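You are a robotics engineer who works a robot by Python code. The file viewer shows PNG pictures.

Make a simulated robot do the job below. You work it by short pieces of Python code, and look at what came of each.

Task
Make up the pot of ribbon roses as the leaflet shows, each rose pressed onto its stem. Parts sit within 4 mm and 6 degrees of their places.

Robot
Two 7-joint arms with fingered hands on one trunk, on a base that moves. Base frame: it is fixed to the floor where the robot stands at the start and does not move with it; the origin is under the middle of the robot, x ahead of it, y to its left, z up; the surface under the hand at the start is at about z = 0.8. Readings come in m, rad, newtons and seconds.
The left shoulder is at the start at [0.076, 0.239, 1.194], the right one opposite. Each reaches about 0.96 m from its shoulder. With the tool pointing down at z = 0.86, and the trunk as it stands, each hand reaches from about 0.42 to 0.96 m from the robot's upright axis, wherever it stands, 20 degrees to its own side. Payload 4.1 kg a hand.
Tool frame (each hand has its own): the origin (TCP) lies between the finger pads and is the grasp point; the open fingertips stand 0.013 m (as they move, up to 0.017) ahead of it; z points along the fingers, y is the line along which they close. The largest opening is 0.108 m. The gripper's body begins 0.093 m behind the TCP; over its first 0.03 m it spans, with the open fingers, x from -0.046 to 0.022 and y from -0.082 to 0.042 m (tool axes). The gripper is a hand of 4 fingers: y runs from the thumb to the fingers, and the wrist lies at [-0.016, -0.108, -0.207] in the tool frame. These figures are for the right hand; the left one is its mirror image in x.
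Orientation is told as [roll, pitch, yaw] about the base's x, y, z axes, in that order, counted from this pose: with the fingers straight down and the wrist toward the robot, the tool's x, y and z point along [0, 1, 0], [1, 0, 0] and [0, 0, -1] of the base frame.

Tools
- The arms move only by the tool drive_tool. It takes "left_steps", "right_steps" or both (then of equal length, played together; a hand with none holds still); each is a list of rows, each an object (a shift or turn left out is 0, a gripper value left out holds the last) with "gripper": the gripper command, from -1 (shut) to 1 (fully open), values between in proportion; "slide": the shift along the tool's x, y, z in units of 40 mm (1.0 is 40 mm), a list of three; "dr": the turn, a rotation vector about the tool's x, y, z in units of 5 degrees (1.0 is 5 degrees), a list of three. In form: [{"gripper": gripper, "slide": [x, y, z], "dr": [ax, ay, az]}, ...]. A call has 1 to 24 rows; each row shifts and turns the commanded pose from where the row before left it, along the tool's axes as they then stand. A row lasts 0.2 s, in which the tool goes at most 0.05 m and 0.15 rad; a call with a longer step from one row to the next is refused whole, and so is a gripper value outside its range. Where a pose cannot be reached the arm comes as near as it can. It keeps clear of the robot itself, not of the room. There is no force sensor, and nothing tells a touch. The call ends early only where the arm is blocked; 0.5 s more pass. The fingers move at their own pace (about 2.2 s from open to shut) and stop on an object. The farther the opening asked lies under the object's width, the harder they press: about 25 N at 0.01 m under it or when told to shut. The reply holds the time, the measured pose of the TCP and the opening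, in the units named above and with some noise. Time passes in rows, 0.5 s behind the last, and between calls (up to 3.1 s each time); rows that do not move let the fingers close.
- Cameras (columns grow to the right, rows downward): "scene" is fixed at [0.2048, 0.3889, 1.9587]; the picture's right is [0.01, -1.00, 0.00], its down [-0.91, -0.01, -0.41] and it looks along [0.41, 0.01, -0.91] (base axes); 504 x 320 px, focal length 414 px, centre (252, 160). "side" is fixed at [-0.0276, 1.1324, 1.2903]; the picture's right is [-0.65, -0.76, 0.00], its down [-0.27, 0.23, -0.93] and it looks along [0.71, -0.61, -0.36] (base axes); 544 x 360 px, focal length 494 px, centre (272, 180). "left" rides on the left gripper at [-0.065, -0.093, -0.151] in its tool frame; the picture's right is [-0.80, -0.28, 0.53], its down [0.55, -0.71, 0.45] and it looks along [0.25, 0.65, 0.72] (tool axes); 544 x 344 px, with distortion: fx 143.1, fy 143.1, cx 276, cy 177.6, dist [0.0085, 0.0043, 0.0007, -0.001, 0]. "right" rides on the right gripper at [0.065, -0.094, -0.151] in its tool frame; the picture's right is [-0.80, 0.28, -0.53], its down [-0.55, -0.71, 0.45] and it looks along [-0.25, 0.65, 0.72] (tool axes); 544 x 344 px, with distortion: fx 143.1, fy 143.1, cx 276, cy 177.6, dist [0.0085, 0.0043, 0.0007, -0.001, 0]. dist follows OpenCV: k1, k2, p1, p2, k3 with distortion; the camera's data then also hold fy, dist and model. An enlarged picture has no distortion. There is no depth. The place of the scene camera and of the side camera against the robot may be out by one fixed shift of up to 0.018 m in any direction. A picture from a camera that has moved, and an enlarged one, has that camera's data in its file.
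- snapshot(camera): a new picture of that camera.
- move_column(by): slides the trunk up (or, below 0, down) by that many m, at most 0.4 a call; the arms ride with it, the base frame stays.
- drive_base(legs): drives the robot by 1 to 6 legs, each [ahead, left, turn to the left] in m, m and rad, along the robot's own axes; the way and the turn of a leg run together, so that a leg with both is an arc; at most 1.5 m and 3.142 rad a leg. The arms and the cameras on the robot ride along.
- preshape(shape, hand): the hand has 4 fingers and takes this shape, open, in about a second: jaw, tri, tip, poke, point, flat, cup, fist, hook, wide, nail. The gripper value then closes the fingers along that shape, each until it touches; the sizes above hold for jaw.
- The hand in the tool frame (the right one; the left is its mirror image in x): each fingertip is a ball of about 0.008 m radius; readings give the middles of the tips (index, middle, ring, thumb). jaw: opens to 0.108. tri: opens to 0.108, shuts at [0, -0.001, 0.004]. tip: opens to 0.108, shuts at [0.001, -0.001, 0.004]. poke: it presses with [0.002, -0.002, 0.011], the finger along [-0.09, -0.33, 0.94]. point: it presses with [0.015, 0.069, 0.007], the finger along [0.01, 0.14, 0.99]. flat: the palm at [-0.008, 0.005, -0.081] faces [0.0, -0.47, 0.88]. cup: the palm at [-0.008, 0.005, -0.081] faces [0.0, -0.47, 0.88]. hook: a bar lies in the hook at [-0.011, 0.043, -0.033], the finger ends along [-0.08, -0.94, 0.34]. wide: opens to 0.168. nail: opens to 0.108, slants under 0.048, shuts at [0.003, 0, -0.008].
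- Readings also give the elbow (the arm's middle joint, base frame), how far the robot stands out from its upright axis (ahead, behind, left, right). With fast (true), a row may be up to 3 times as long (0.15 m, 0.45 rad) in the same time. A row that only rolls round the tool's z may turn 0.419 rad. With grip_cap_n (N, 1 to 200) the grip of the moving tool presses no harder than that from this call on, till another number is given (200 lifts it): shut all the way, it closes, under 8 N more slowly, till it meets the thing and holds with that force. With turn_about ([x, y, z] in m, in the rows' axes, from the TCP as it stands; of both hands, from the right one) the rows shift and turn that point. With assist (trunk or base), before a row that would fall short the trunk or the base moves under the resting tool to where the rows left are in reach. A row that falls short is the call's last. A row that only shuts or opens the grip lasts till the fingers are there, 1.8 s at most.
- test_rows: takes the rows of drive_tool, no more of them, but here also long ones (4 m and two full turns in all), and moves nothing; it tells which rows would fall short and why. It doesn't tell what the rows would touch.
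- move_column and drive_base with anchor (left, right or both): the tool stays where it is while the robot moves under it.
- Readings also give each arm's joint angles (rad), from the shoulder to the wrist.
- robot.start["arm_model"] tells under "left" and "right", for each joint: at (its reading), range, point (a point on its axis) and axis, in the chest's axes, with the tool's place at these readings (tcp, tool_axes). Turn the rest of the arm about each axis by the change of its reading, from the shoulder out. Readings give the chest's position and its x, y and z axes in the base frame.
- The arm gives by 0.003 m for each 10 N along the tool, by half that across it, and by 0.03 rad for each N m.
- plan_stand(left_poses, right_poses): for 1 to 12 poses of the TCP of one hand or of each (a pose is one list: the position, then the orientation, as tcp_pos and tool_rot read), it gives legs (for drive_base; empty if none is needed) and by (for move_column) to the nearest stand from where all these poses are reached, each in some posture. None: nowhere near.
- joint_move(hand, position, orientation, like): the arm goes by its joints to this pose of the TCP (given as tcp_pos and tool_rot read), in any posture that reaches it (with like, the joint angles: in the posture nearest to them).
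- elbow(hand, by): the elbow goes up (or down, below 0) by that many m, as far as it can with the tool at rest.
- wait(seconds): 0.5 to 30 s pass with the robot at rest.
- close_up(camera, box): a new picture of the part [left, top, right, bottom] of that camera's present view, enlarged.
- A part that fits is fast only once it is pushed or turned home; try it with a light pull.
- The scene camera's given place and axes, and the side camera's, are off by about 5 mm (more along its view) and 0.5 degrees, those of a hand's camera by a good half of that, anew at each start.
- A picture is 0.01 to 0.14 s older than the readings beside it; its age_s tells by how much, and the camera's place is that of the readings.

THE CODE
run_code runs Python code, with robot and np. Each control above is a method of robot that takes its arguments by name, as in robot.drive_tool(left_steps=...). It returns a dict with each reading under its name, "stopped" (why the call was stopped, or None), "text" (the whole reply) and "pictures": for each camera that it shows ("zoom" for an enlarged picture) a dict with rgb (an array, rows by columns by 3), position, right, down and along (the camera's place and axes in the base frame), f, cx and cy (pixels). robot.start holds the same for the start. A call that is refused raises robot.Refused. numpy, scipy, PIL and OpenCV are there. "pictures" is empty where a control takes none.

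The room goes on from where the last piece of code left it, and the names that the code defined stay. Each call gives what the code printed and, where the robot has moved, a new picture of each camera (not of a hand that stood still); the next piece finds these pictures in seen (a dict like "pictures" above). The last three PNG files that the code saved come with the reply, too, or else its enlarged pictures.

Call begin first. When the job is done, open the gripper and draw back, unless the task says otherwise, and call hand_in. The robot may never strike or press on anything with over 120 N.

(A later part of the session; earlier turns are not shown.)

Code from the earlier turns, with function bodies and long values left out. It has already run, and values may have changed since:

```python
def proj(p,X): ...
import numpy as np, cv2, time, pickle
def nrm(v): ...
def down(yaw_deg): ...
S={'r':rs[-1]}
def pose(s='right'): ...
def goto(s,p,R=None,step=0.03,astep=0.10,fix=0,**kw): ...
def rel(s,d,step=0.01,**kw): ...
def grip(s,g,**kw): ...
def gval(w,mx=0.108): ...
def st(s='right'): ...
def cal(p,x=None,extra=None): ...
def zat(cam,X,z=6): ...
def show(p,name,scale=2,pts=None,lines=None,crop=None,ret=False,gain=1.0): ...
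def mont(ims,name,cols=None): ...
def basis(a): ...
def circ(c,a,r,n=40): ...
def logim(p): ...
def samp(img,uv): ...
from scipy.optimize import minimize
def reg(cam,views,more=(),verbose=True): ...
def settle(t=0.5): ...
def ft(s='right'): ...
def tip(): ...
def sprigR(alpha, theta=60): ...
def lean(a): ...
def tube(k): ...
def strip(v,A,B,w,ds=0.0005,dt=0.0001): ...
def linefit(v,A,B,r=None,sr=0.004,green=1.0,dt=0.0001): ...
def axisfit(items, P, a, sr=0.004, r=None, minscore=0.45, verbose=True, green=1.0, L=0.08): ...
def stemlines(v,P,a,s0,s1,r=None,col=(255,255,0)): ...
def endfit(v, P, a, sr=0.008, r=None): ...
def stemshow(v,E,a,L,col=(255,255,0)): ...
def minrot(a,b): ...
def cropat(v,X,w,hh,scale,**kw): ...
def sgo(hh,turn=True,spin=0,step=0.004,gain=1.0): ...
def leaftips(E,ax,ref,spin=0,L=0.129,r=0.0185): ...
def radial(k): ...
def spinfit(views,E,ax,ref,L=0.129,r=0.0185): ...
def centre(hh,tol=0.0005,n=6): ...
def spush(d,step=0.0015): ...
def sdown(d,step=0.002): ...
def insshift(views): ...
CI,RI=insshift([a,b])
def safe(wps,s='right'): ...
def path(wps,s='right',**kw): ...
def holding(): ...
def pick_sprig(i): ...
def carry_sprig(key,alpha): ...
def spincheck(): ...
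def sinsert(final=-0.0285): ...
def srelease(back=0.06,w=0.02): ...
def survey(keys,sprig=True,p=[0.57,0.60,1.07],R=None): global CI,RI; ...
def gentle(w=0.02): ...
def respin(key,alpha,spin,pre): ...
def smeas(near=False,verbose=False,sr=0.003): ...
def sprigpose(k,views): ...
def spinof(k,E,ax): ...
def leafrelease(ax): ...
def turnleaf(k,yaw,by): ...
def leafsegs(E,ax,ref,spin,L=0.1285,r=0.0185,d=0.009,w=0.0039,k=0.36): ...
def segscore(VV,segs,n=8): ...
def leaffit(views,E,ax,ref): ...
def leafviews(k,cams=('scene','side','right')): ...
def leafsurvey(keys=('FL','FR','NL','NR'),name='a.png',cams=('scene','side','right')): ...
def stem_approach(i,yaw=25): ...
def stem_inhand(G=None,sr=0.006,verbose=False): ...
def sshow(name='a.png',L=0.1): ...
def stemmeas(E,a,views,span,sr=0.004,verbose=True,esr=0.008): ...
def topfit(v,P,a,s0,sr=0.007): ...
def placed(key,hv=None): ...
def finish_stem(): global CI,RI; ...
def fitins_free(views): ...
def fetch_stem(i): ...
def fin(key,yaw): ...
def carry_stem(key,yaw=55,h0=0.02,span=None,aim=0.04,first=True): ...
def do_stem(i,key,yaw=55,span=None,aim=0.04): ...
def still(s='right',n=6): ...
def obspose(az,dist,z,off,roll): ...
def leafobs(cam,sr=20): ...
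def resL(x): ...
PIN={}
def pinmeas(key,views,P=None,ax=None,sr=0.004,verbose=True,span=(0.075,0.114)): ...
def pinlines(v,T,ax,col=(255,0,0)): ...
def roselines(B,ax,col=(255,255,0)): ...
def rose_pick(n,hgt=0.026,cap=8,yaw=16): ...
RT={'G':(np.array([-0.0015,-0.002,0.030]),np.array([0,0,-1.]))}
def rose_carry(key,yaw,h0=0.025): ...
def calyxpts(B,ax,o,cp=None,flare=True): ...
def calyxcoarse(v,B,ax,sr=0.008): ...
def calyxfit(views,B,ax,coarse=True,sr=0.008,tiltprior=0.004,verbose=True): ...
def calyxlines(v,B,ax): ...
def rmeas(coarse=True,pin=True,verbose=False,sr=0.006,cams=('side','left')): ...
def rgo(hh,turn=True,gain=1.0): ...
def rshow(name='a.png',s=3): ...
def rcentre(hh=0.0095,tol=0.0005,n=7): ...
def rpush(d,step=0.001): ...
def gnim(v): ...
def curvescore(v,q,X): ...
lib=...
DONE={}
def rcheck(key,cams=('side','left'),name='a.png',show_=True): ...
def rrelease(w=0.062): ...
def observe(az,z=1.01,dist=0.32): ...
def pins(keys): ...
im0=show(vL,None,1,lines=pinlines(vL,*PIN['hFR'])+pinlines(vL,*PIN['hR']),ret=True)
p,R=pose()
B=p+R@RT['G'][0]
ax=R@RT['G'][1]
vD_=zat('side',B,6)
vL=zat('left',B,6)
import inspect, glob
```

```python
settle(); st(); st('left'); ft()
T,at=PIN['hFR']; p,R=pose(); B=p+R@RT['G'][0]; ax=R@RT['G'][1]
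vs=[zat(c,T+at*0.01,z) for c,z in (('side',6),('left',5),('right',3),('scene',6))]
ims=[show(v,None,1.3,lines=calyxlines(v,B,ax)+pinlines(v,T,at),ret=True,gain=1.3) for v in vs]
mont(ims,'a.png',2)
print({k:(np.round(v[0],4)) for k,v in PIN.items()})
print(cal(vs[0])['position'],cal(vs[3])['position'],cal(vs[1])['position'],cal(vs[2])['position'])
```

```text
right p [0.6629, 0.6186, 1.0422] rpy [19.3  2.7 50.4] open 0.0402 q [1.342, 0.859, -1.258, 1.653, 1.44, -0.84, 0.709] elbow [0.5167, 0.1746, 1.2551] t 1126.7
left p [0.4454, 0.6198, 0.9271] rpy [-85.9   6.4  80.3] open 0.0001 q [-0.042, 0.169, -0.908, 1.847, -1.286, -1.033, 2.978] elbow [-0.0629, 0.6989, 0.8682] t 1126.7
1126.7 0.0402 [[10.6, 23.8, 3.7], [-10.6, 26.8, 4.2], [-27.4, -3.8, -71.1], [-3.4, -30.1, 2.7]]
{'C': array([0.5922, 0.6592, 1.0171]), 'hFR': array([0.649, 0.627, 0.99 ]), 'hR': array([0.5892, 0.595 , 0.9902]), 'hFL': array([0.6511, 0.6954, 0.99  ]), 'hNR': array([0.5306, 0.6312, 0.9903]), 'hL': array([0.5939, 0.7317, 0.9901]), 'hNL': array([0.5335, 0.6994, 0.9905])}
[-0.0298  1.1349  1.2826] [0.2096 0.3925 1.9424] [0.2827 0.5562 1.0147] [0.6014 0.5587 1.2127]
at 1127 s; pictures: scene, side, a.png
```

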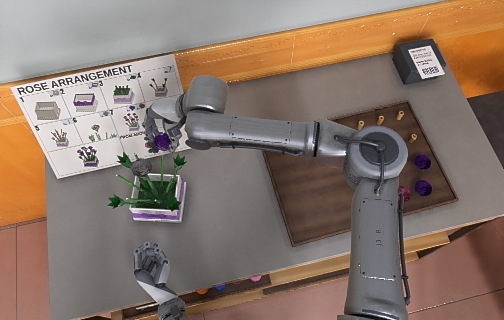

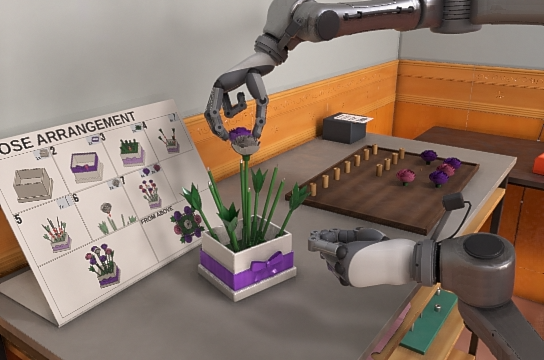

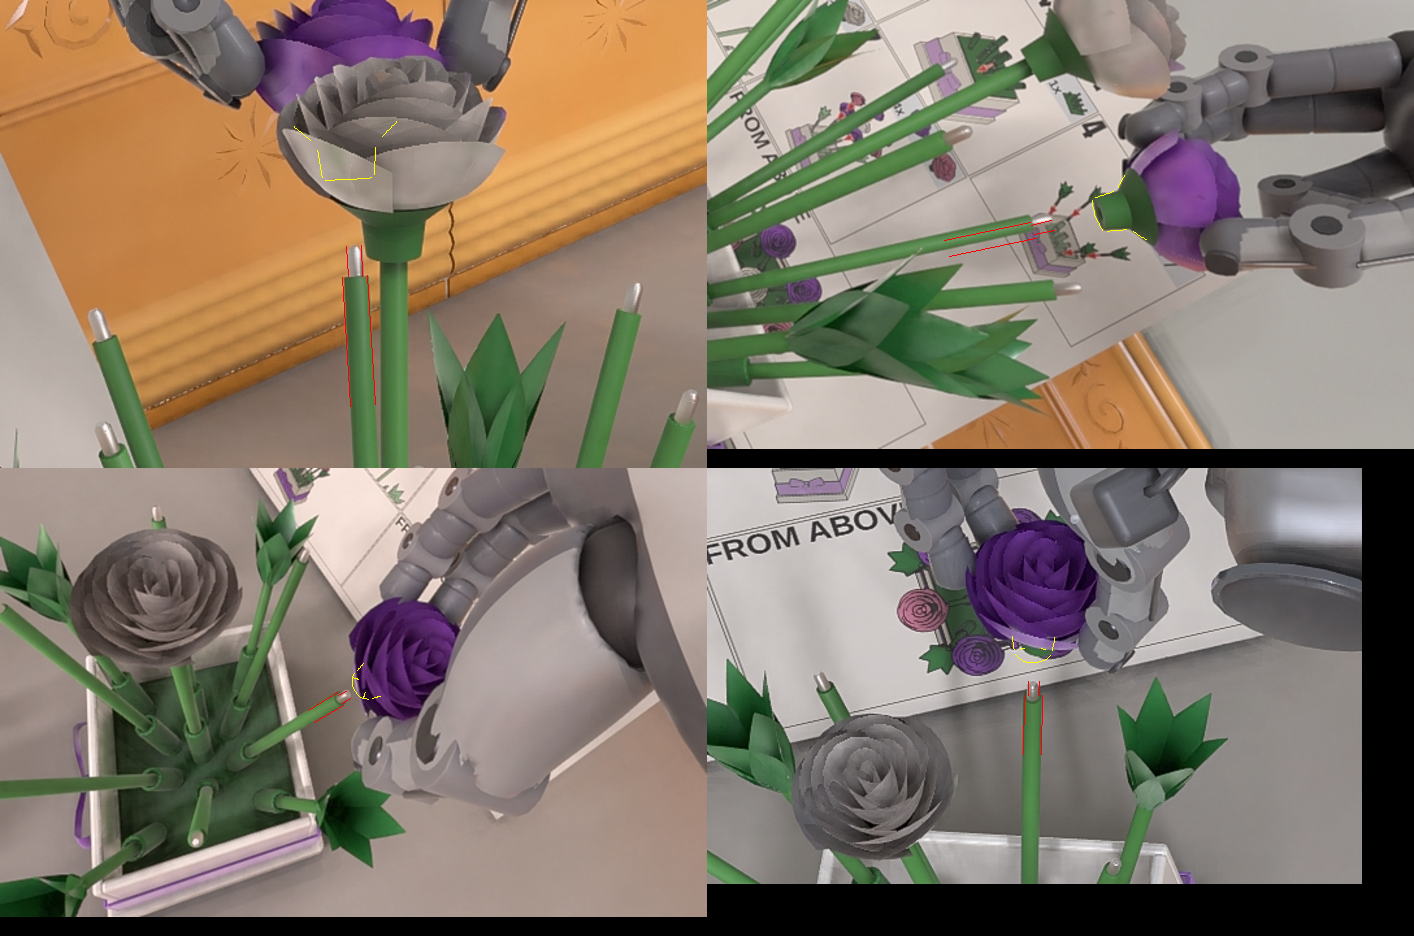

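```python
src='''
RPH=np.array([-0.001,0.008,0.0146,0.018,0.024,0.034,0.042,0.047]); RPR=np.array([0.0062,0.0072,0.0146,0.0205,0.0245,0.0255,0.021,0.010])
def occl(o,X,skip=None,mar=0.0008):
    X=np.atleast_2d(X); d=o-X; L=np.linalg.norm(d,axis=1)[:,None]; d=d/L; s=np.arange(0.012,0.2,0.001); Q=X[:,None,:]+s[None,:,None]*d[:,None,:]; hid=np.zeros(len(X),bool)
    for k,(B,ax) in DONE.items():
        if k==skip: continue
        D=Q-B; hh=D@ax; r=np.linalg.norm(D-hh[...,None]*ax,axis=2); hid|=((r<np.interp(hh,RPH,RPR,left=-1,right=-1)+mar)).any(1)
    for k,(T,ax) in PIN.items():
        if k==skip: continue
        D=Q-T; hh=D@ax; r=np.linalg.norm(D-hh[...,None]*ax,axis=2); hid|=((r<np.interp(hh,[-0.12,0,0.0001,0.007],[0.0027,0.0027,0.0018,0.0018],left=-1,right=-1)+mar)).any(1)
    return hid
def curvevals(v,q,X):
    uv=proj(q,X); t=np.gradient(uv,axis=0); t/=np.linalg.norm(t,axis=1)[:,None]+1e-9; nn=np.stack([-t[:,1],t[:,0]],-1); L=logim(v); g=gnim(v)
    e=np.linalg.norm(samp(L,uv+nn*.8)-samp(L,uv-nn*.8),axis=1); c=np.abs(samp(g,uv+nn*1.5)-samp(g,uv-nn*1.5))
    return np.sqrt(e)*np.sqrt(np.clip(c/0.2,0.02,1))
def calyxfit2(views,B,ax,key,sr=0.003,tiltprior=0.004,verbose=True):
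    # masked fit: a grid over each picture's plane, then a joint polish
    VV=[(v,cal(v)) for v in views]
    def masks(b,a): return [[~occl(q['position'],X,key) for X in calyxpts(b,a,q['position'])] for v,q in VV]
    def sc1(i,b,a,M):
        v,q=VV[i]; z=np.concatenate([curvevals(v,q,X)[m] for X,m in zip(calyxpts(b,a,q['position']),M[i])]); return z.sum()/max(len(z),12)
    M=masks(B,ax); vis=[np.mean(np.concatenate(m)) for m in M]; order=np.argsort(vis)[::-1]
    i=order[0]; d=nrm(VV[i][1]['position']-B); n=nrm(np.cross(ax,d)); u=np.cross(d,n); g=np.arange(-sr,sr+1e-6,0.0003)
    Z=[(sc1(i,B+x*n+y*u,ax,M),x,y) for x in g for y in g]; _,x,y=max(Z); B=B+x*n+y*u
    M=masks(B,ax); g=np.arange(-sr,sr+1e-6,0.0002); Z=[sum(sc1(j,B+t*d,ax,M) for j in order[1:]) for t in g]; B=B+g[np.argmax(Z)]*d
    M=masks(B,ax); u,w=basis(ax)
    def mk(y):
        a=nrm(ax+(y[3]*u+y[4]*w)*0.035); return B+y[:3]*4e-4+0.005*(ax-a),a
    sc=lambda y:[sc1(j,*mk(y),M) for j in range(len(VV))]
    f=lambda y:-np.sum(sc(y))+tiltprior*(y[3]**2+y[4]**2); y=np.zeros(5)
    for k in range(3): y=minimize(f,y,method='Nelder-Mead',options=dict(initial_simplex=y+np.vstack([np.zeros(5),np.eye(5)*(1.0 if k<2 else .5)]),xatol=.03,fatol=1e-4)).x
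    vis=[round(float(np.mean(np.concatenate(m))),2) for m in M]
    if verbose: print('calyx score',np.round(sc(y),2),'visible',vis)
    RT['vis']=vis
    return mk(y)+(np.array(sc(y)),)
def rmeas(coarse=True,pin=True,verbose=False,sr=0.003,cams=('side','left')):
    settle(); key=RT['key']; p,R=pose(); B=p+R@RT['G'][0]; ax=R@RT['G'][1]; T,at=PIN[key]
    vs=[zat(c,T+at*0.003,6) for c in cams]; reg('left',[v for v in vs if v['cam']=='left'],verbose=False)
    B,ax,sc=calyxfit2(vs,B,ax,key,sr,verbose=verbose)
    if pin: T,at=pinmeas(key,vs,T-at*0.1185,at,sr=0.002 if pin is True else pin,verbose=verbose,span=(0.09,0.113))
    d=B-T; hh=d@at; lat=d-hh*at; ang=np.degrees(np.arccos(np.clip(ax@at,-1,1))); G=(R.T@(B-p),R.T@ax)
    print('gap %.1f lat'%(hh*1000),(lat*1000).round(2),'ang %.1f'%ang,'| in hand',(G[0]*1000).round(1),'open',S['r']['right_opening'],'sc',sc.round(2),RT['vis'])
    RT.update(G=G,B=B,ax=ax,h=hh,lat=lat,ang=ang,views=vs,sc=sc)
'''
open('lib36.py','w').write(src); exec(src)
print(DONE.keys())
T,at=PIN['hFR']; p,R=pose(); B=p+R@RT['G'][0]
print('gap guess',(B-T)@at)
rel('right',-at*((B-T)@at-0.012),step=0.003); still()
import time; t0=time.time(); rmeas(sr=0.005,verbose=True); print(time.time()-t0); rshow(s=4)
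```

```text
dict_keys(['C'])
gap guess 0.022683944140715423
calyx score [0.92 0.84] visible [0.35, 1.0]
hFR [('side', 1.02), ('left', 1.12)] res [0. 0.] lean 2.0
gap 11.7 lat [ 3.88 -1.39 -1.4 ] ang 3.0 | in hand [-4.6  0.7 31.4] open 0.0383 sc [0.92 0.84] [0.35, 1.0]
13.273964881896973
at 1129 s; pictures: scene, right, side, a.png
```

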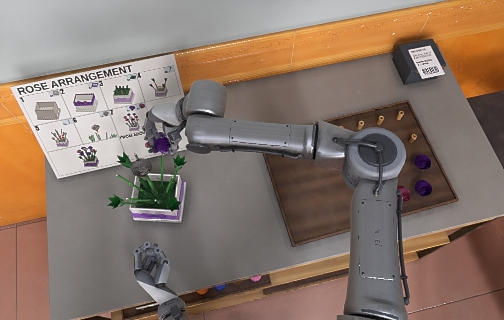

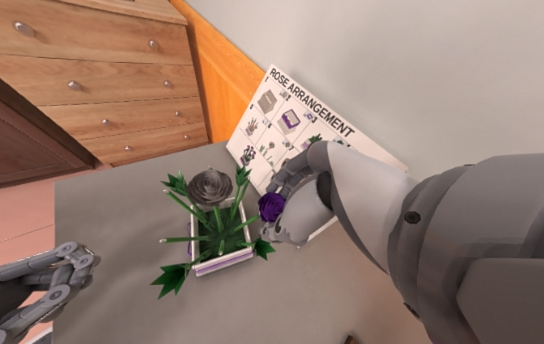

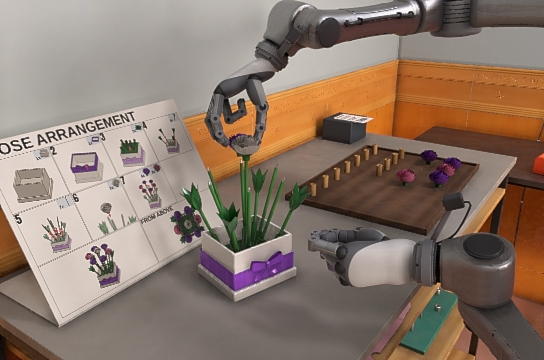

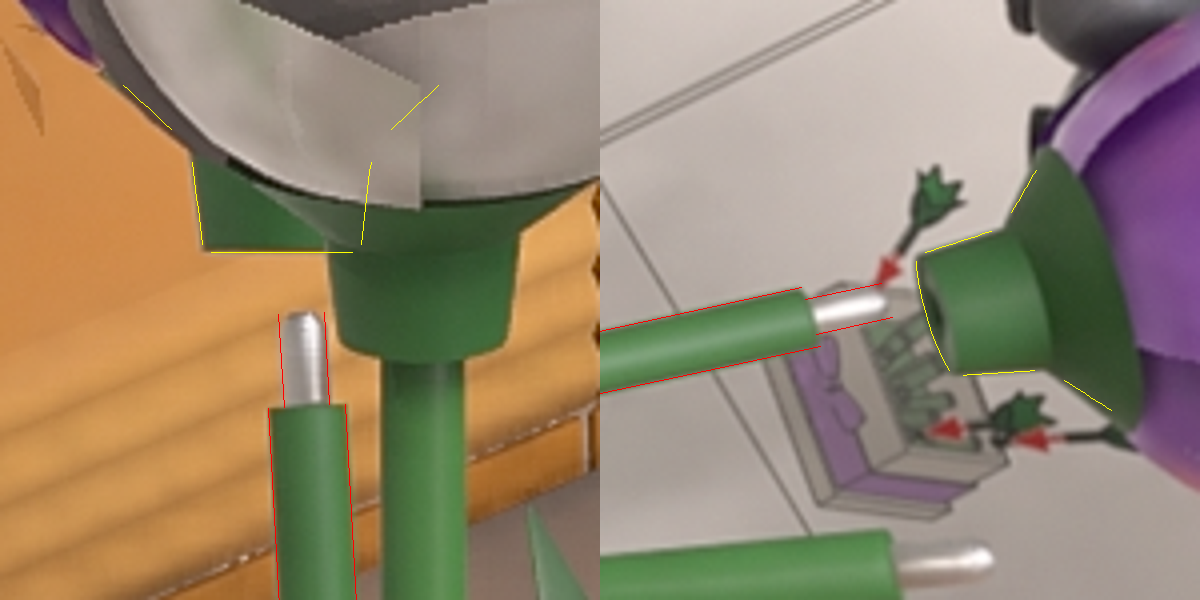

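```python
rgo(0.011); rmeas(sr=0.003); print(rcentre(0.009)); rshow(s=4)
```

```text
gap 11.4 lat [-0.51  0.65  0.27] ang 1.1 | in hand [-4.4  2.6 32.8] open 0.0398 sc [0.96 0.7 ] [0.33, 1.0]
gap 8.9 lat [-0.1   0.1   0.05] ang 3.1 | in hand [-4.3  1.6 31.8] open 0.0395 sc [0.85 0.69] [0.52, 1.0]
gap 9.6 lat [-0.64 -1.32 -0.05] ang 0.3 | in hand [-4.   1.1 30.7] open 0.0391 sc [0.86 0.77] [0.37, 1.0]
gap 9.1 lat [-0.48 -0.26  0.09] ang 0.9 | in hand [-3.6  0.8 31. ] open 0.0391 sc [0.84 0.69] [0.52, 1.0]
gap 8.9 lat [-0.17  0.75  0.19] ang 0.6 | in hand [-3.8  1.8 31.8] open 0.0388 sc [0.85 0.7 ] [0.52, 1.0]
gap 9.0 lat [0.01 0.14 0.02] ang 1.1 | in hand [-3.   1.2 31.3] open 0.039 sc [0.85 0.69] [0.52, 1.0]
True
at 1138 s; pictures: scene, right, side, a.png
```

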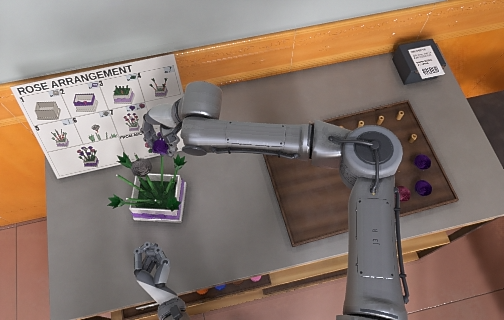

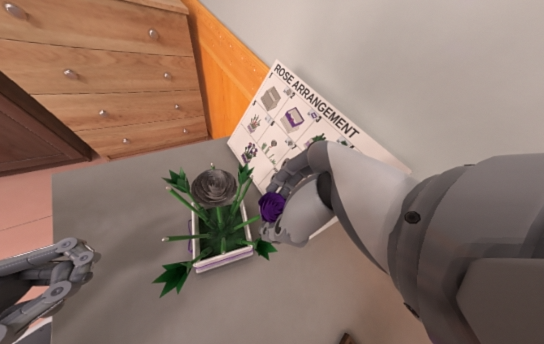

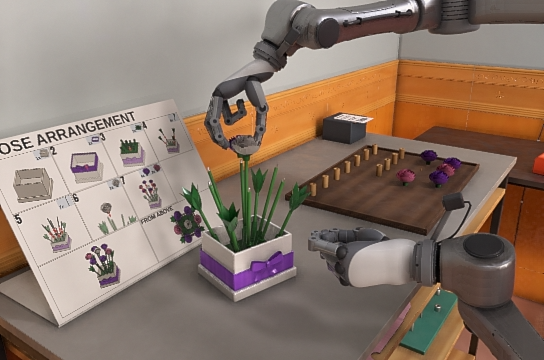

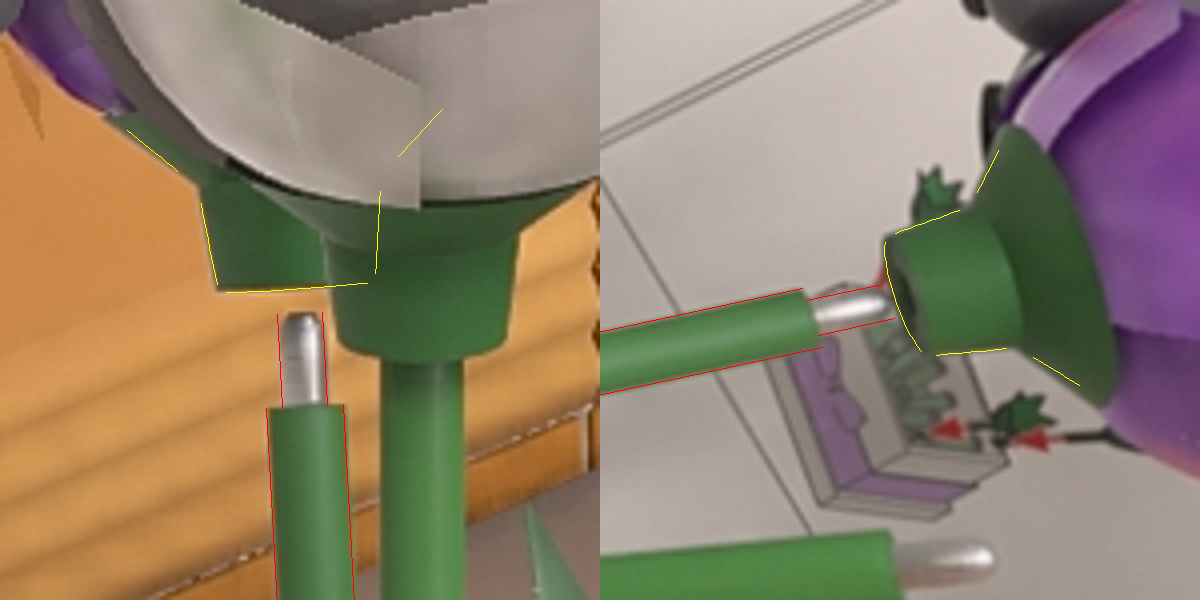

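```python
rpush(0.004); rmeas(sr=0.002); ims=[cropat(v,PIN['hFR'][0]+PIN['hFR'][1]*0.008,150,150,3,lines=calyxlines(v,RT['B'],RT['ax'])+pinlines(v,*PIN['hFR']),gain=1.3) for v in RT['views']]
if RT['h']<0.0062:
    rpush(0.003); rmeas(sr=0.002)
    ims+=[cropat(v,PIN['hFR'][0]+PIN['hFR'][1]*0.008,150,150,3,lines=calyxlines(v,RT['B'],RT['ax'])+pinlines(v,*PIN['hFR']),gain=1.3) for v in RT['views']]
mont(ims,'a.png',2); ft()
```

```text
gap 6.1 lat [ 0.28 -0.51 -0.17] ang 1.0 | in hand [-4.   0.4 31.5] open 0.0391 sc [0.79 0.58] [0.52, 1.0]
gap 2.2 lat [ 0.14 -0.44 -0.12] ang 0.3 | in hand [-3.5  1.7 30.2] open 0.0381 sc [0.83 0.73] [0.57, 1.0]
1141.1 0.0381 [[10.2, 25.6, 4.6], [-8.6, 27.4, 3.5], [-27.3, -2.9, -70.7], [-1.6, -29.6, 2.3]]
at 1141 s; pictures: scene, right, side, a.png
```

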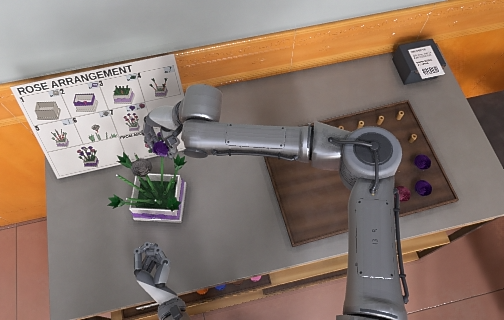

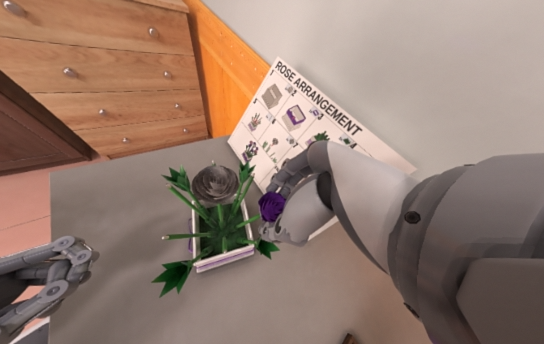

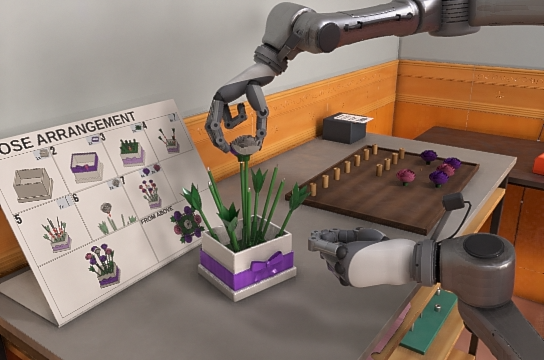

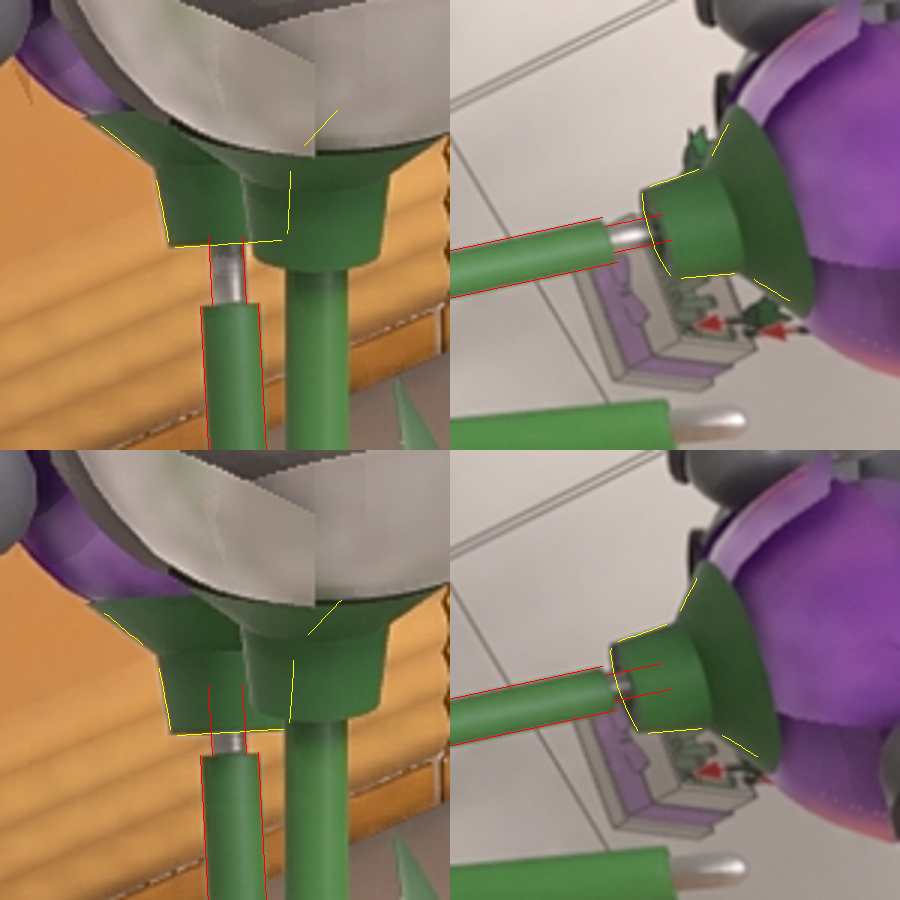

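```python
def rims(s=3): 
    T,at=PIN[RT['key']]
    return [cropat(v,T+at*0.008,150,150,s,lines=calyxlines(v,RT['B'],RT['ax'])+pinlines(v,T,at),gain=1.3) for v in RT['views']]
rpush(0.0022); rmeas(sr=0.002); ims=rims(); ft()
rpush(0.0015); rmeas(sr=0.002); ims+=rims(); ft()
mont(ims,'a.png',2)
```

```text
gap 0.3 lat [ 0.03 -0.4  -0.08] ang 1.1 | in hand [-3.7  0.7 29.8] open 0.0387 sc [0.69 0.71] [0.59, 1.0]
1142.7 0.0387 [[10.2, 25.6, 4.6], [-8.6, 27.4, 3.5], [-27.3, -2.9, -70.7], [-1.6, -29.6, 2.3]]
gap 0.2 lat [-0.02 -0.34 -0.06] ang 1.9 | in hand [-4.   0.7 29.8] open 0.0387 sc [0.69 0.71] [0.59, 1.0]
1144.1 0.0387 [[10.2, 25.6, 4.6], [-8.6, 27.4, 3.5], [-27.3, -2.9, -70.7], [-2.0, -29.1, 3.5]]
at 1144 s; pictures: scene, side, a.png
```

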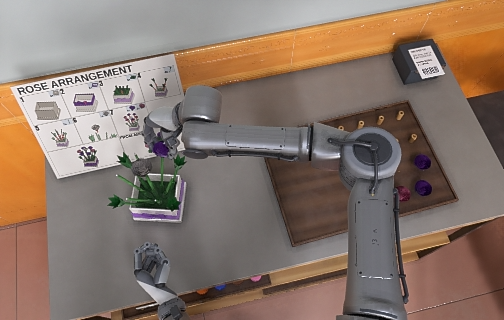

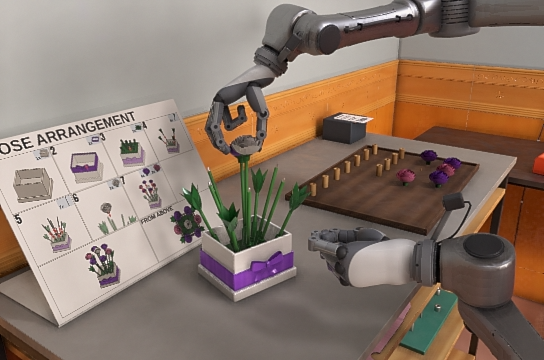

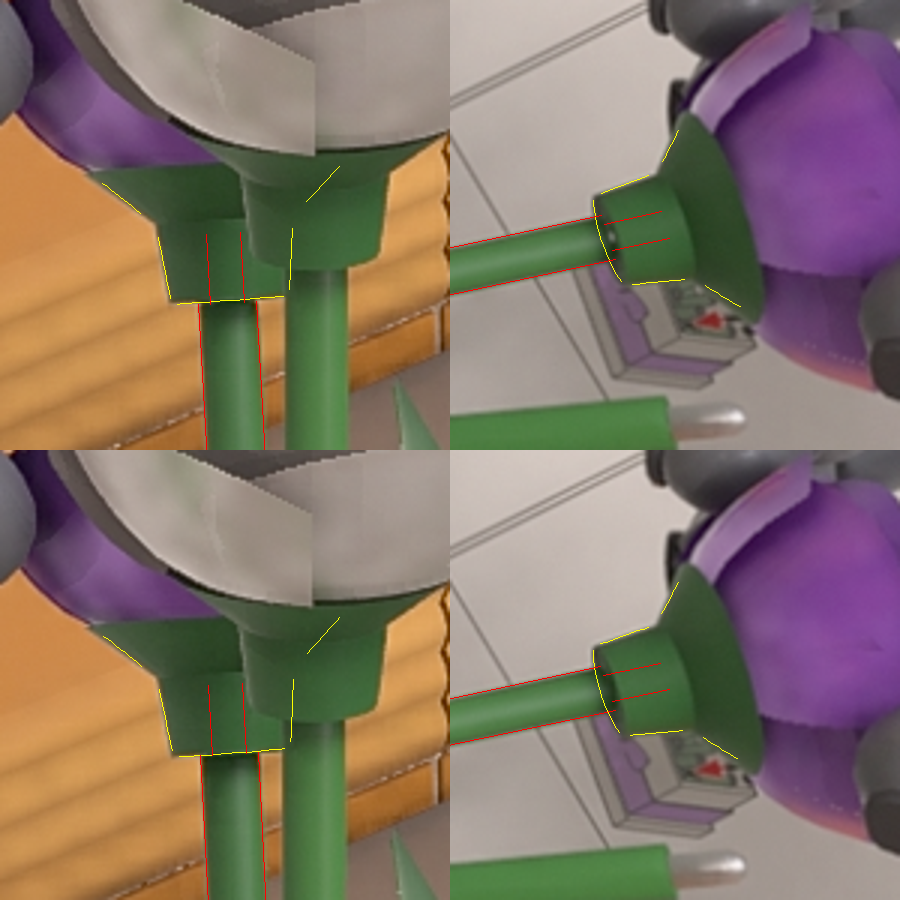

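```python
rpush(0.001); rmeas(sr=0.002); ims=rims(); ft()
rpush(-0.0055); rmeas(sr=0.003); ims+=rims(); ft()
mont(ims,'a.png',2)
```

```text
gap 1.1 lat [-0.56 -0.52  0.07] ang 1.4 | in hand [-3.   0.5 27.6] open 0.0368 sc [0.76 0.68] [0.56, 1.0]
1145.3 0.0368 [[8.6, 21.9, 3.7], [-9.0, 24.5, 3.7], [-27.4, -3.7, -70.8], [-2.1, -28.7, 3.2]]
gap 5.7 lat [-0.28  0.    0.08] ang 0.9 | in hand [-2.3 -1.  28.5] open 0.0356 sc [0.76 0.64] [0.5, 1.0]
1147.5 0.0356 [[9.8, 22.8, 4.2], [-9.4, 25.9, 4.1], [-26.6, -3.8, -70.0], [-1.7, -27.5, 2.2]]
at 1148 s; pictures: scene, right, side, a.png
```

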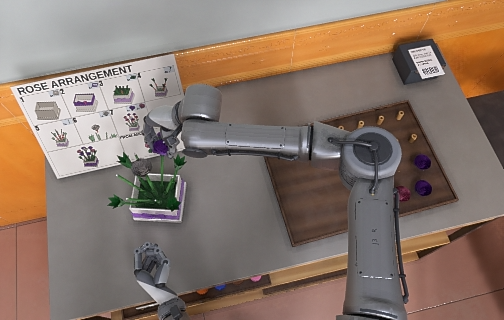

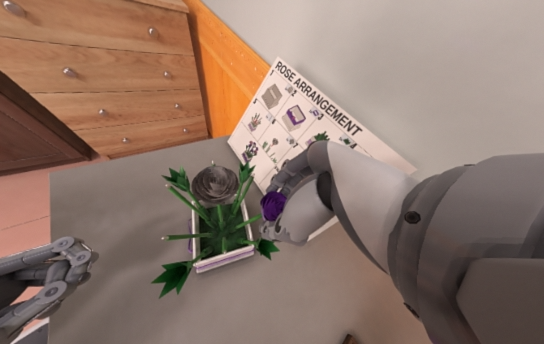

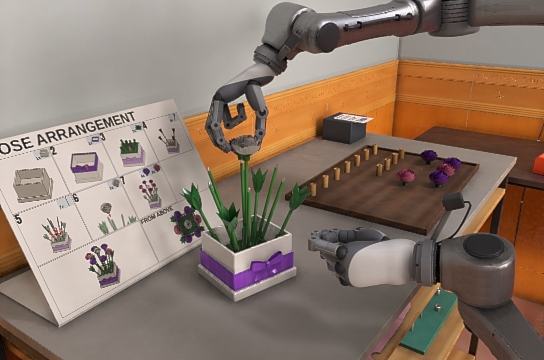

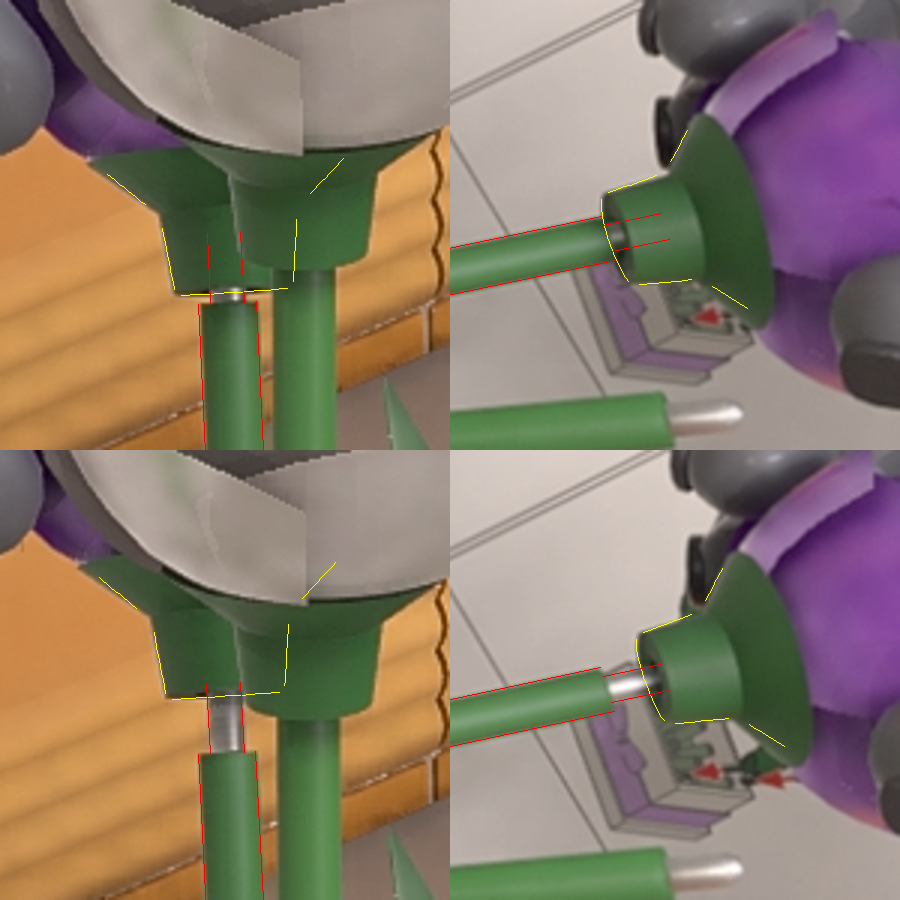

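```python
rpush(0.003); rmeas(sr=0.002)
rpush(max(RT['h']-0.0005,0.0005)); rmeas(sr=0.002); ims=rims(); ft()
grip('right',gval(0.060)); settle(); T,at=PIN['hFR']; rel('right',at*0.035,step=0.007); still(); ft()
vs=[zat(c,T+at*0.02,z) for c,z in (('side',6),('left',5))]; reg('left',vs[1:],verbose=False)
B,ax,sc=calyxfit2(vs,T,at,'hFR',0.003); T,at=pinmeas('hFR',vs,T-at*0.1185,at,sr=0.003,span=(0.09,0.113)); print('gap',(B-T)@at*1000,'ang',np.degrees(np.arccos(ax@at)))
def prof(v,B,ax,col=(0,255,255)):
    o=cal(v)['position']; n=nrm(np.cross(ax,o-B)); L=[]
    for hh in np.arange(0,0.051,0.01): L.append(([B+ax*hh-n*0.025,B+ax*hh+n*0.025],col))
    return L
ims=[cropat(v,T+at*0.022,260,260,2.6,lines=calyxlines(v,B,ax)+pinlines(v,T,at)+prof(v,B,ax),gain=1.3) for v in vs]
mont(ims,'a.png',2)
```

```text
gap 4.1 lat [-0.03 -0.74 -0.13] ang 1.9 | in hand [-2.3  0.9 27. ] open 0.0366 sc [0.74 0.67] [0.5, 1.0]
gap 0.2 lat [-0.51 -0.51  0.05] ang 2.1 | in hand [-3.  -0.1 28.2] open 0.0363 sc [0.68 0.67] [0.57, 1.0]
1151.0 0.0363 [[9.8, 22.8, 4.2], [-9.4, 25.9, 4.1], [-26.6, -3.8, -70.0], [-1.7, -27.5, 2.2]]
1154.9 0.0589 [[10.4, 37.4, 3.9], [-9.4, 37.3, 5.3], [-27.4, -8.8, -60.0], [-4.1, -37.9, 3.2]]
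calyx score [0.74 0.76] visible [0.59, 1.0]
hFR [('side', 1.01), ('left', 1.12)] res [0. 0.] lean 2.1
gap 0.5071736718304122 ang 5.6907687842890615
at 1155 s; pictures: scene, right, side, a.png
```

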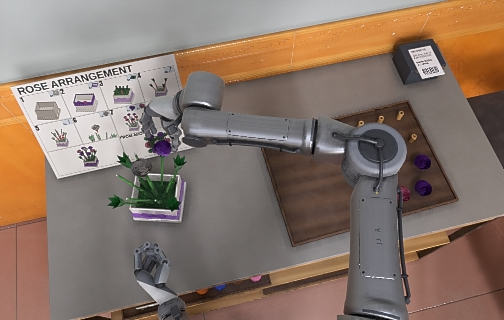

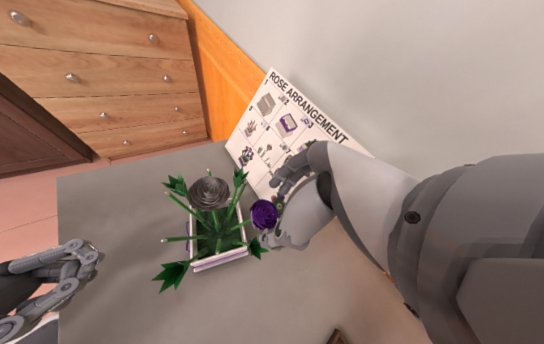

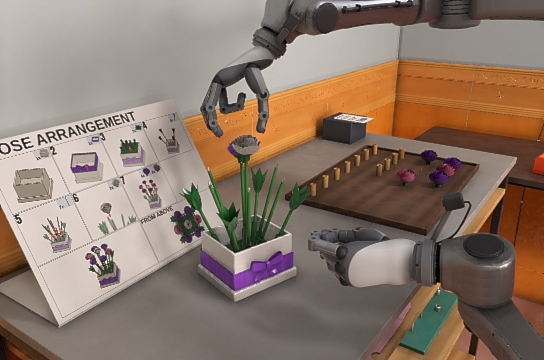

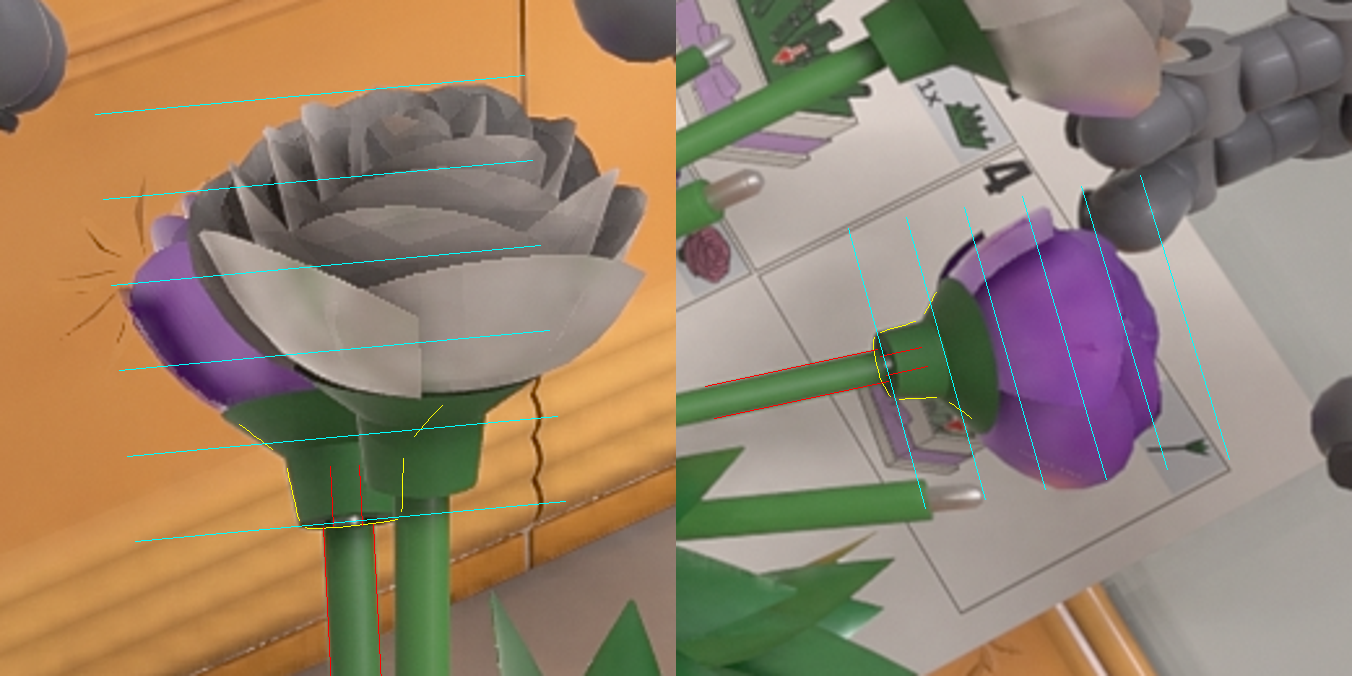

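```python
T,at=PIN['hFR']; Bl,axl=B,ax
grip('right',gval(0.010),grip_cap_n=25); settle(); ft()
tips=np.array(S['r']['right_fingertips']); print(tips.shape)
def tipc():
    acc=[]
    for k in range(3):
        settle(); acc.append(np.array(S['r']['right_fingertips'])[[0,1,3]])
    t=np.mean(acc,0); A=2*(t[1:,:2]-t[0,:2]); b=(t[1:,:2]**2).sum(1)-(t[0,:2]**2).sum(); c=np.linalg.solve(A,b)
    return np.array([c[0],c[1],t[:,2].mean()]),t
c,t=tipc(); print(c*1000,t*1000)
p,R=pose(); X=p+R@c; d=X-T; print('tip plane h',d@at*1000,'lat',(d-(d@at)*at)*1000,'tool ang',np.degrees(np.arccos(-R[:,2]@at)))
print('rose top lat',(Bl+axl*0.04-T-at*0.04)*1000)
print('G',RT['G'])
vs=[zat(c_,T+at*0.035,z) for c_,z in (('side',6),('left',5))]; reg('left',vs[1:],verbose=False)
ims=[cropat(v,T+at*0.035,320,320,2,lines=[(circ(p+R@x,nrm(cal(v)['position']-X),0.008),(0,255,255)) for x in t]+[([T,T+at*0.07],(255,0,0))],gain=1.3) for v in vs]
mont(ims,'a.png',2)
```

```text
1157.3 0.0103 [[9.2, 12.5, 3.8], [-9.6, 12.3, 3.5], [-27.4, -8.8, -60.0], [-0.1, -13.2, 4.1]]
(4, 3)
[-0.0822  1.3262  3.8   ] [[  9.2  12.5   3.8]
 [ -9.6  12.3   3.5]
 [ -0.1 -13.2   4.1]]
tip plane h 58.562808773938904 lat [-0.9497  2.891   0.8118] tool ang 1.7978162408989378
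rose top lat [ 3.5566 -0.9971 -0.9069]
G (array([-0.003 , -0.0001,  0.0282]), array([-0.0277,  0.0155, -0.9995]))
at 1159 s; pictures: scene, right, side, a.png
```

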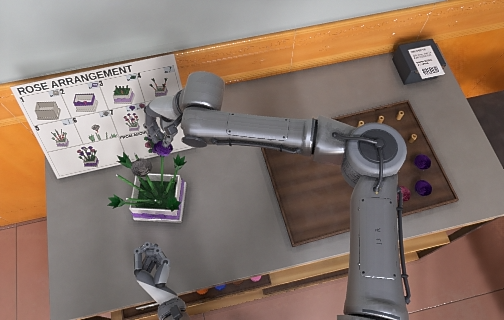

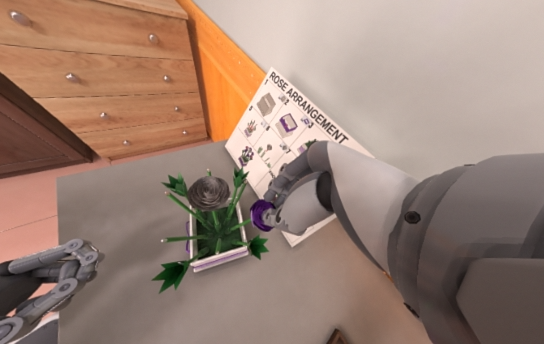

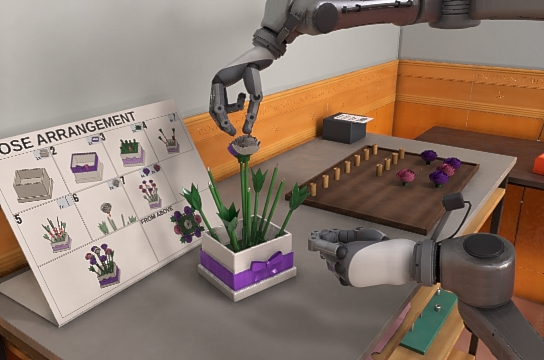

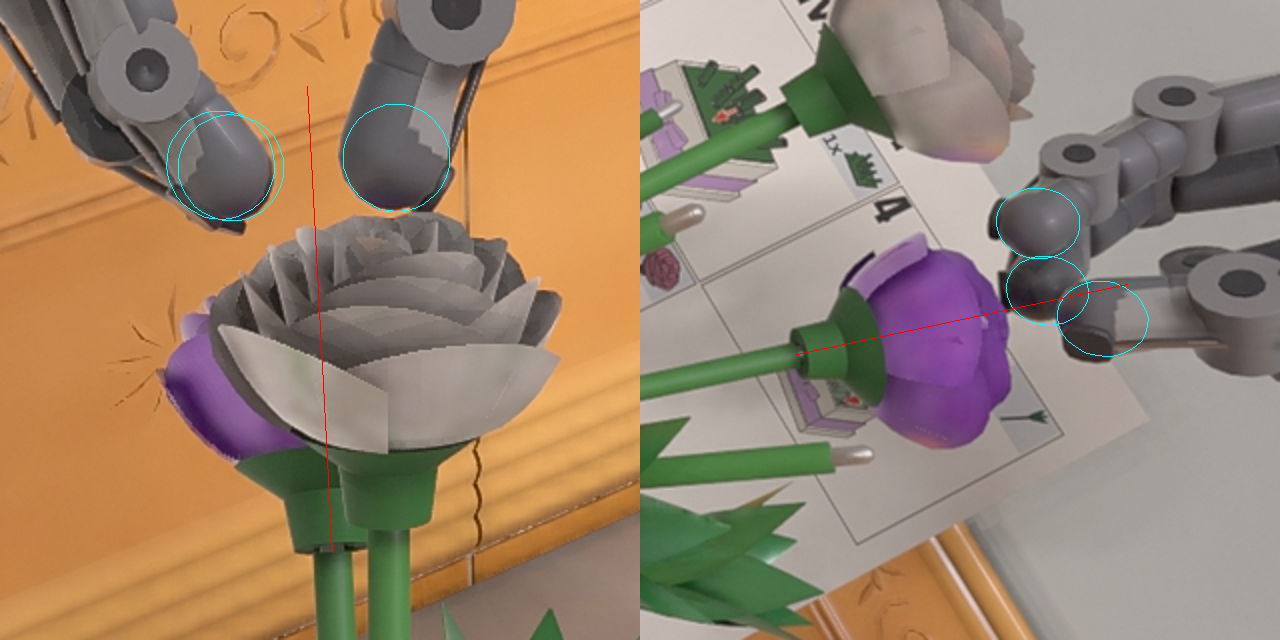

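```python
src='''
TC=np.array([-0.0001,0.0008,0.0038])
def tiph(key):
    T,at=PIN[key]; p,R=pose(); d=p+R@TC-T; return d@at,d-(d@at)*at
def rstate(key,cams=('side','left'),sr=0.002,pinsr=0.002,s=2.5,tag=''):
    settle(); T,at=PIN[key]; vs=[zat(c,T+at*0.012,6) for c in cams]; reg('left',[v for v in vs if v['cam']=='left'],verbose=False)
    B,ax,sc=calyxfit2(vs,T,at,key,sr,tiltprior=0.002,verbose=False); T,at=pinmeas(key,vs,T-at*0.1185,at,sr=pinsr,verbose=False,span=(0.09,0.113))
    d=B-T; hh=d@at; th,tl=tiph(key); m_,a_=tube(key); tz=np.array(S['r']['right_fingertips'])[[0,1,3]]
    print(tag,'gap %.2f lat %.2f ang %.1f lean %.1f'%(hh*1000,np.linalg.norm(d-hh*at)*1000,np.degrees(np.arccos(min(1,ax@at))),np.degrees(np.arccos(at@a_))),'| tips h %.1f'%(th*1000),(tl*1000).round(1),'open',S['r']['right_opening'],'tipz',(tz[:,2]*1000).round(1),sc.round(2))
    RT.update(B=B,ax=ax,h=hh,views=vs,ang=np.degrees(np.arccos(min(1,ax@at))))
    return [cropat(v,T+at*0.022,240,240,s*0.75,lines=calyxlines(v,B,ax)+pinlines(v,T,at),gain=1.3) for v in vs]
'''
open('lib37.py','w').write(src); exec(src)
key='hFR'; T,at=PIN[key]; p,R=pose(); R1=minrot(-R[:,2],at)@R
goto('right',T+at*0.052+np.array([0.0012,-0.0003,-0.0003])-R1@TC,R1,step=0.003); still()
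ims=rstate(key)
for k in range(2):
    rpush(0.002); ims+=rstate(key)
mont(ims,'a.png',2)
```

```text
gap 0.59 lat 0.55 ang 7.1 lean 2.1 | tips h 53.4 [ 0.4  0.  -0.1] open 0.0103 tipz [3.8 3.5 4.1] [0.74 0.74]
 gap 0.80 lat 0.74 ang 9.9 lean 1.8 | tips h 51.0 [ 1.7  0.7 -0.4] open 0.0104 tipz [3.8 3.5 4.1] [0.73 0.76]
 gap 0.76 lat 0.58 ang 10.6 lean 1.7 | tips h 50.7 [ 2.9  1.1 -0.6] open 0.01 tipz [3.8 3.8 2.8] [0.75 0.78]
at 1163 s; pictures: scene, right, side, a.png
```

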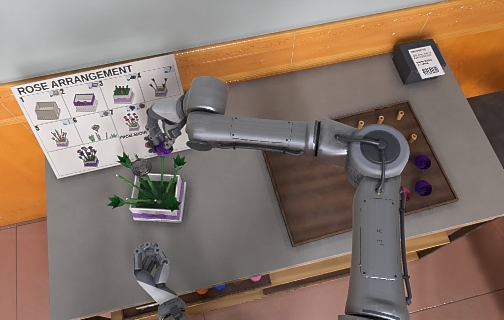

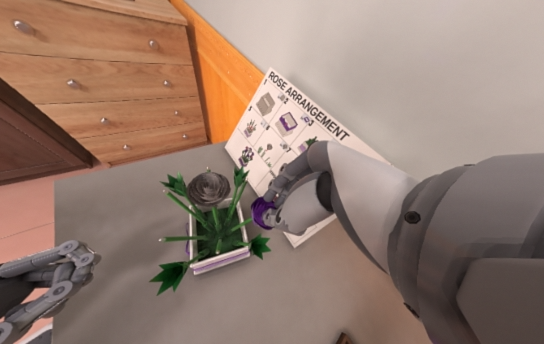

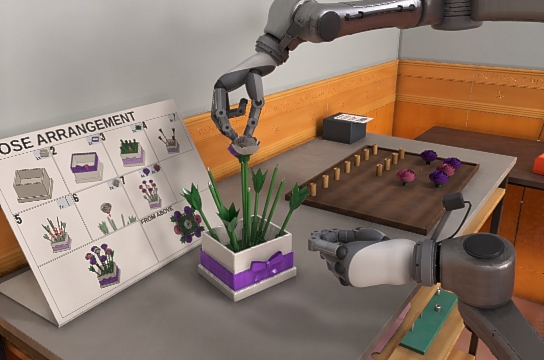

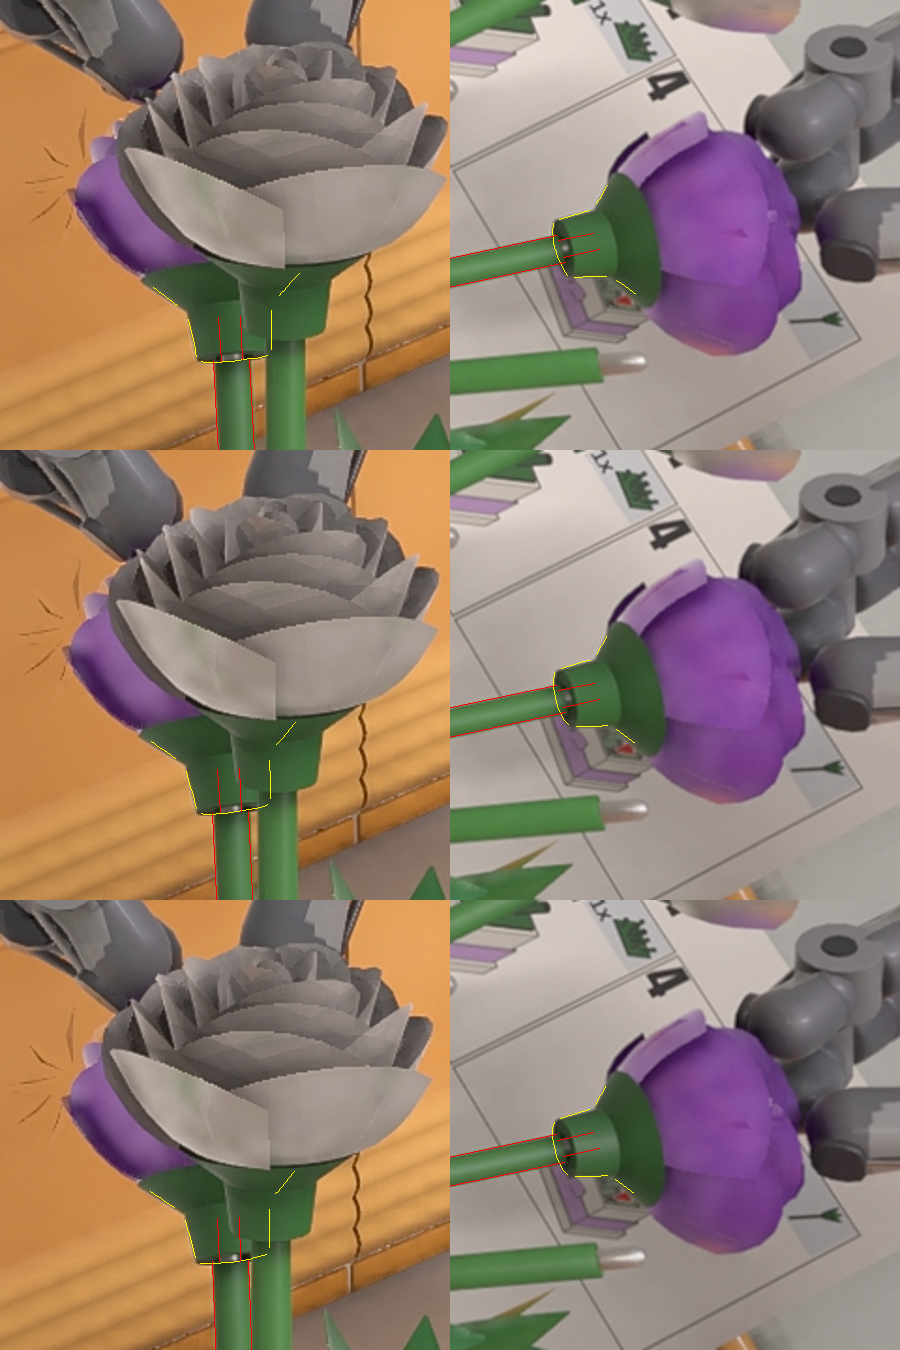

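```python
T,at=PIN[key]; e=RT['ax']-at; print(e, 'tool axes',pose()[1].T@e)
rel('right',at*0.0007-e*0.022,step=0.0015); ims=rstate(key); T,at=PIN[key]; e=RT['ax']-at; print(e)
rel('right',-e*0.028,step=0.0015); ims+=rstate(key); T,at=PIN[key]; e=RT['ax']-at; print(e)
mont(ims,'a.png',2)
```

```text
[ 0.1718 -0.0065 -0.0675] tool axes [-0.1498  0.1069  0.0156]
 gap 0.80 lat 0.60 ang 12.0 lean 1.6 | tips h 50.1 [ 2.2  2.4 -0.1] open 0.0107 tipz [3.8 3.5 2.8] [0.77 0.76]
[ 0.193   0.0493 -0.0633]
 gap 0.00 lat 0.12 ang 2.1 lean 2.1 | tips h 52.6 [-3.4  2.5  1.4] open 0.0106 tipz [3.8 4.2 2.8] [0.74 0.74]
[ 0.0283  0.023  -0.0036]
at 1167 s; pictures: scene, right, side, a.png
```

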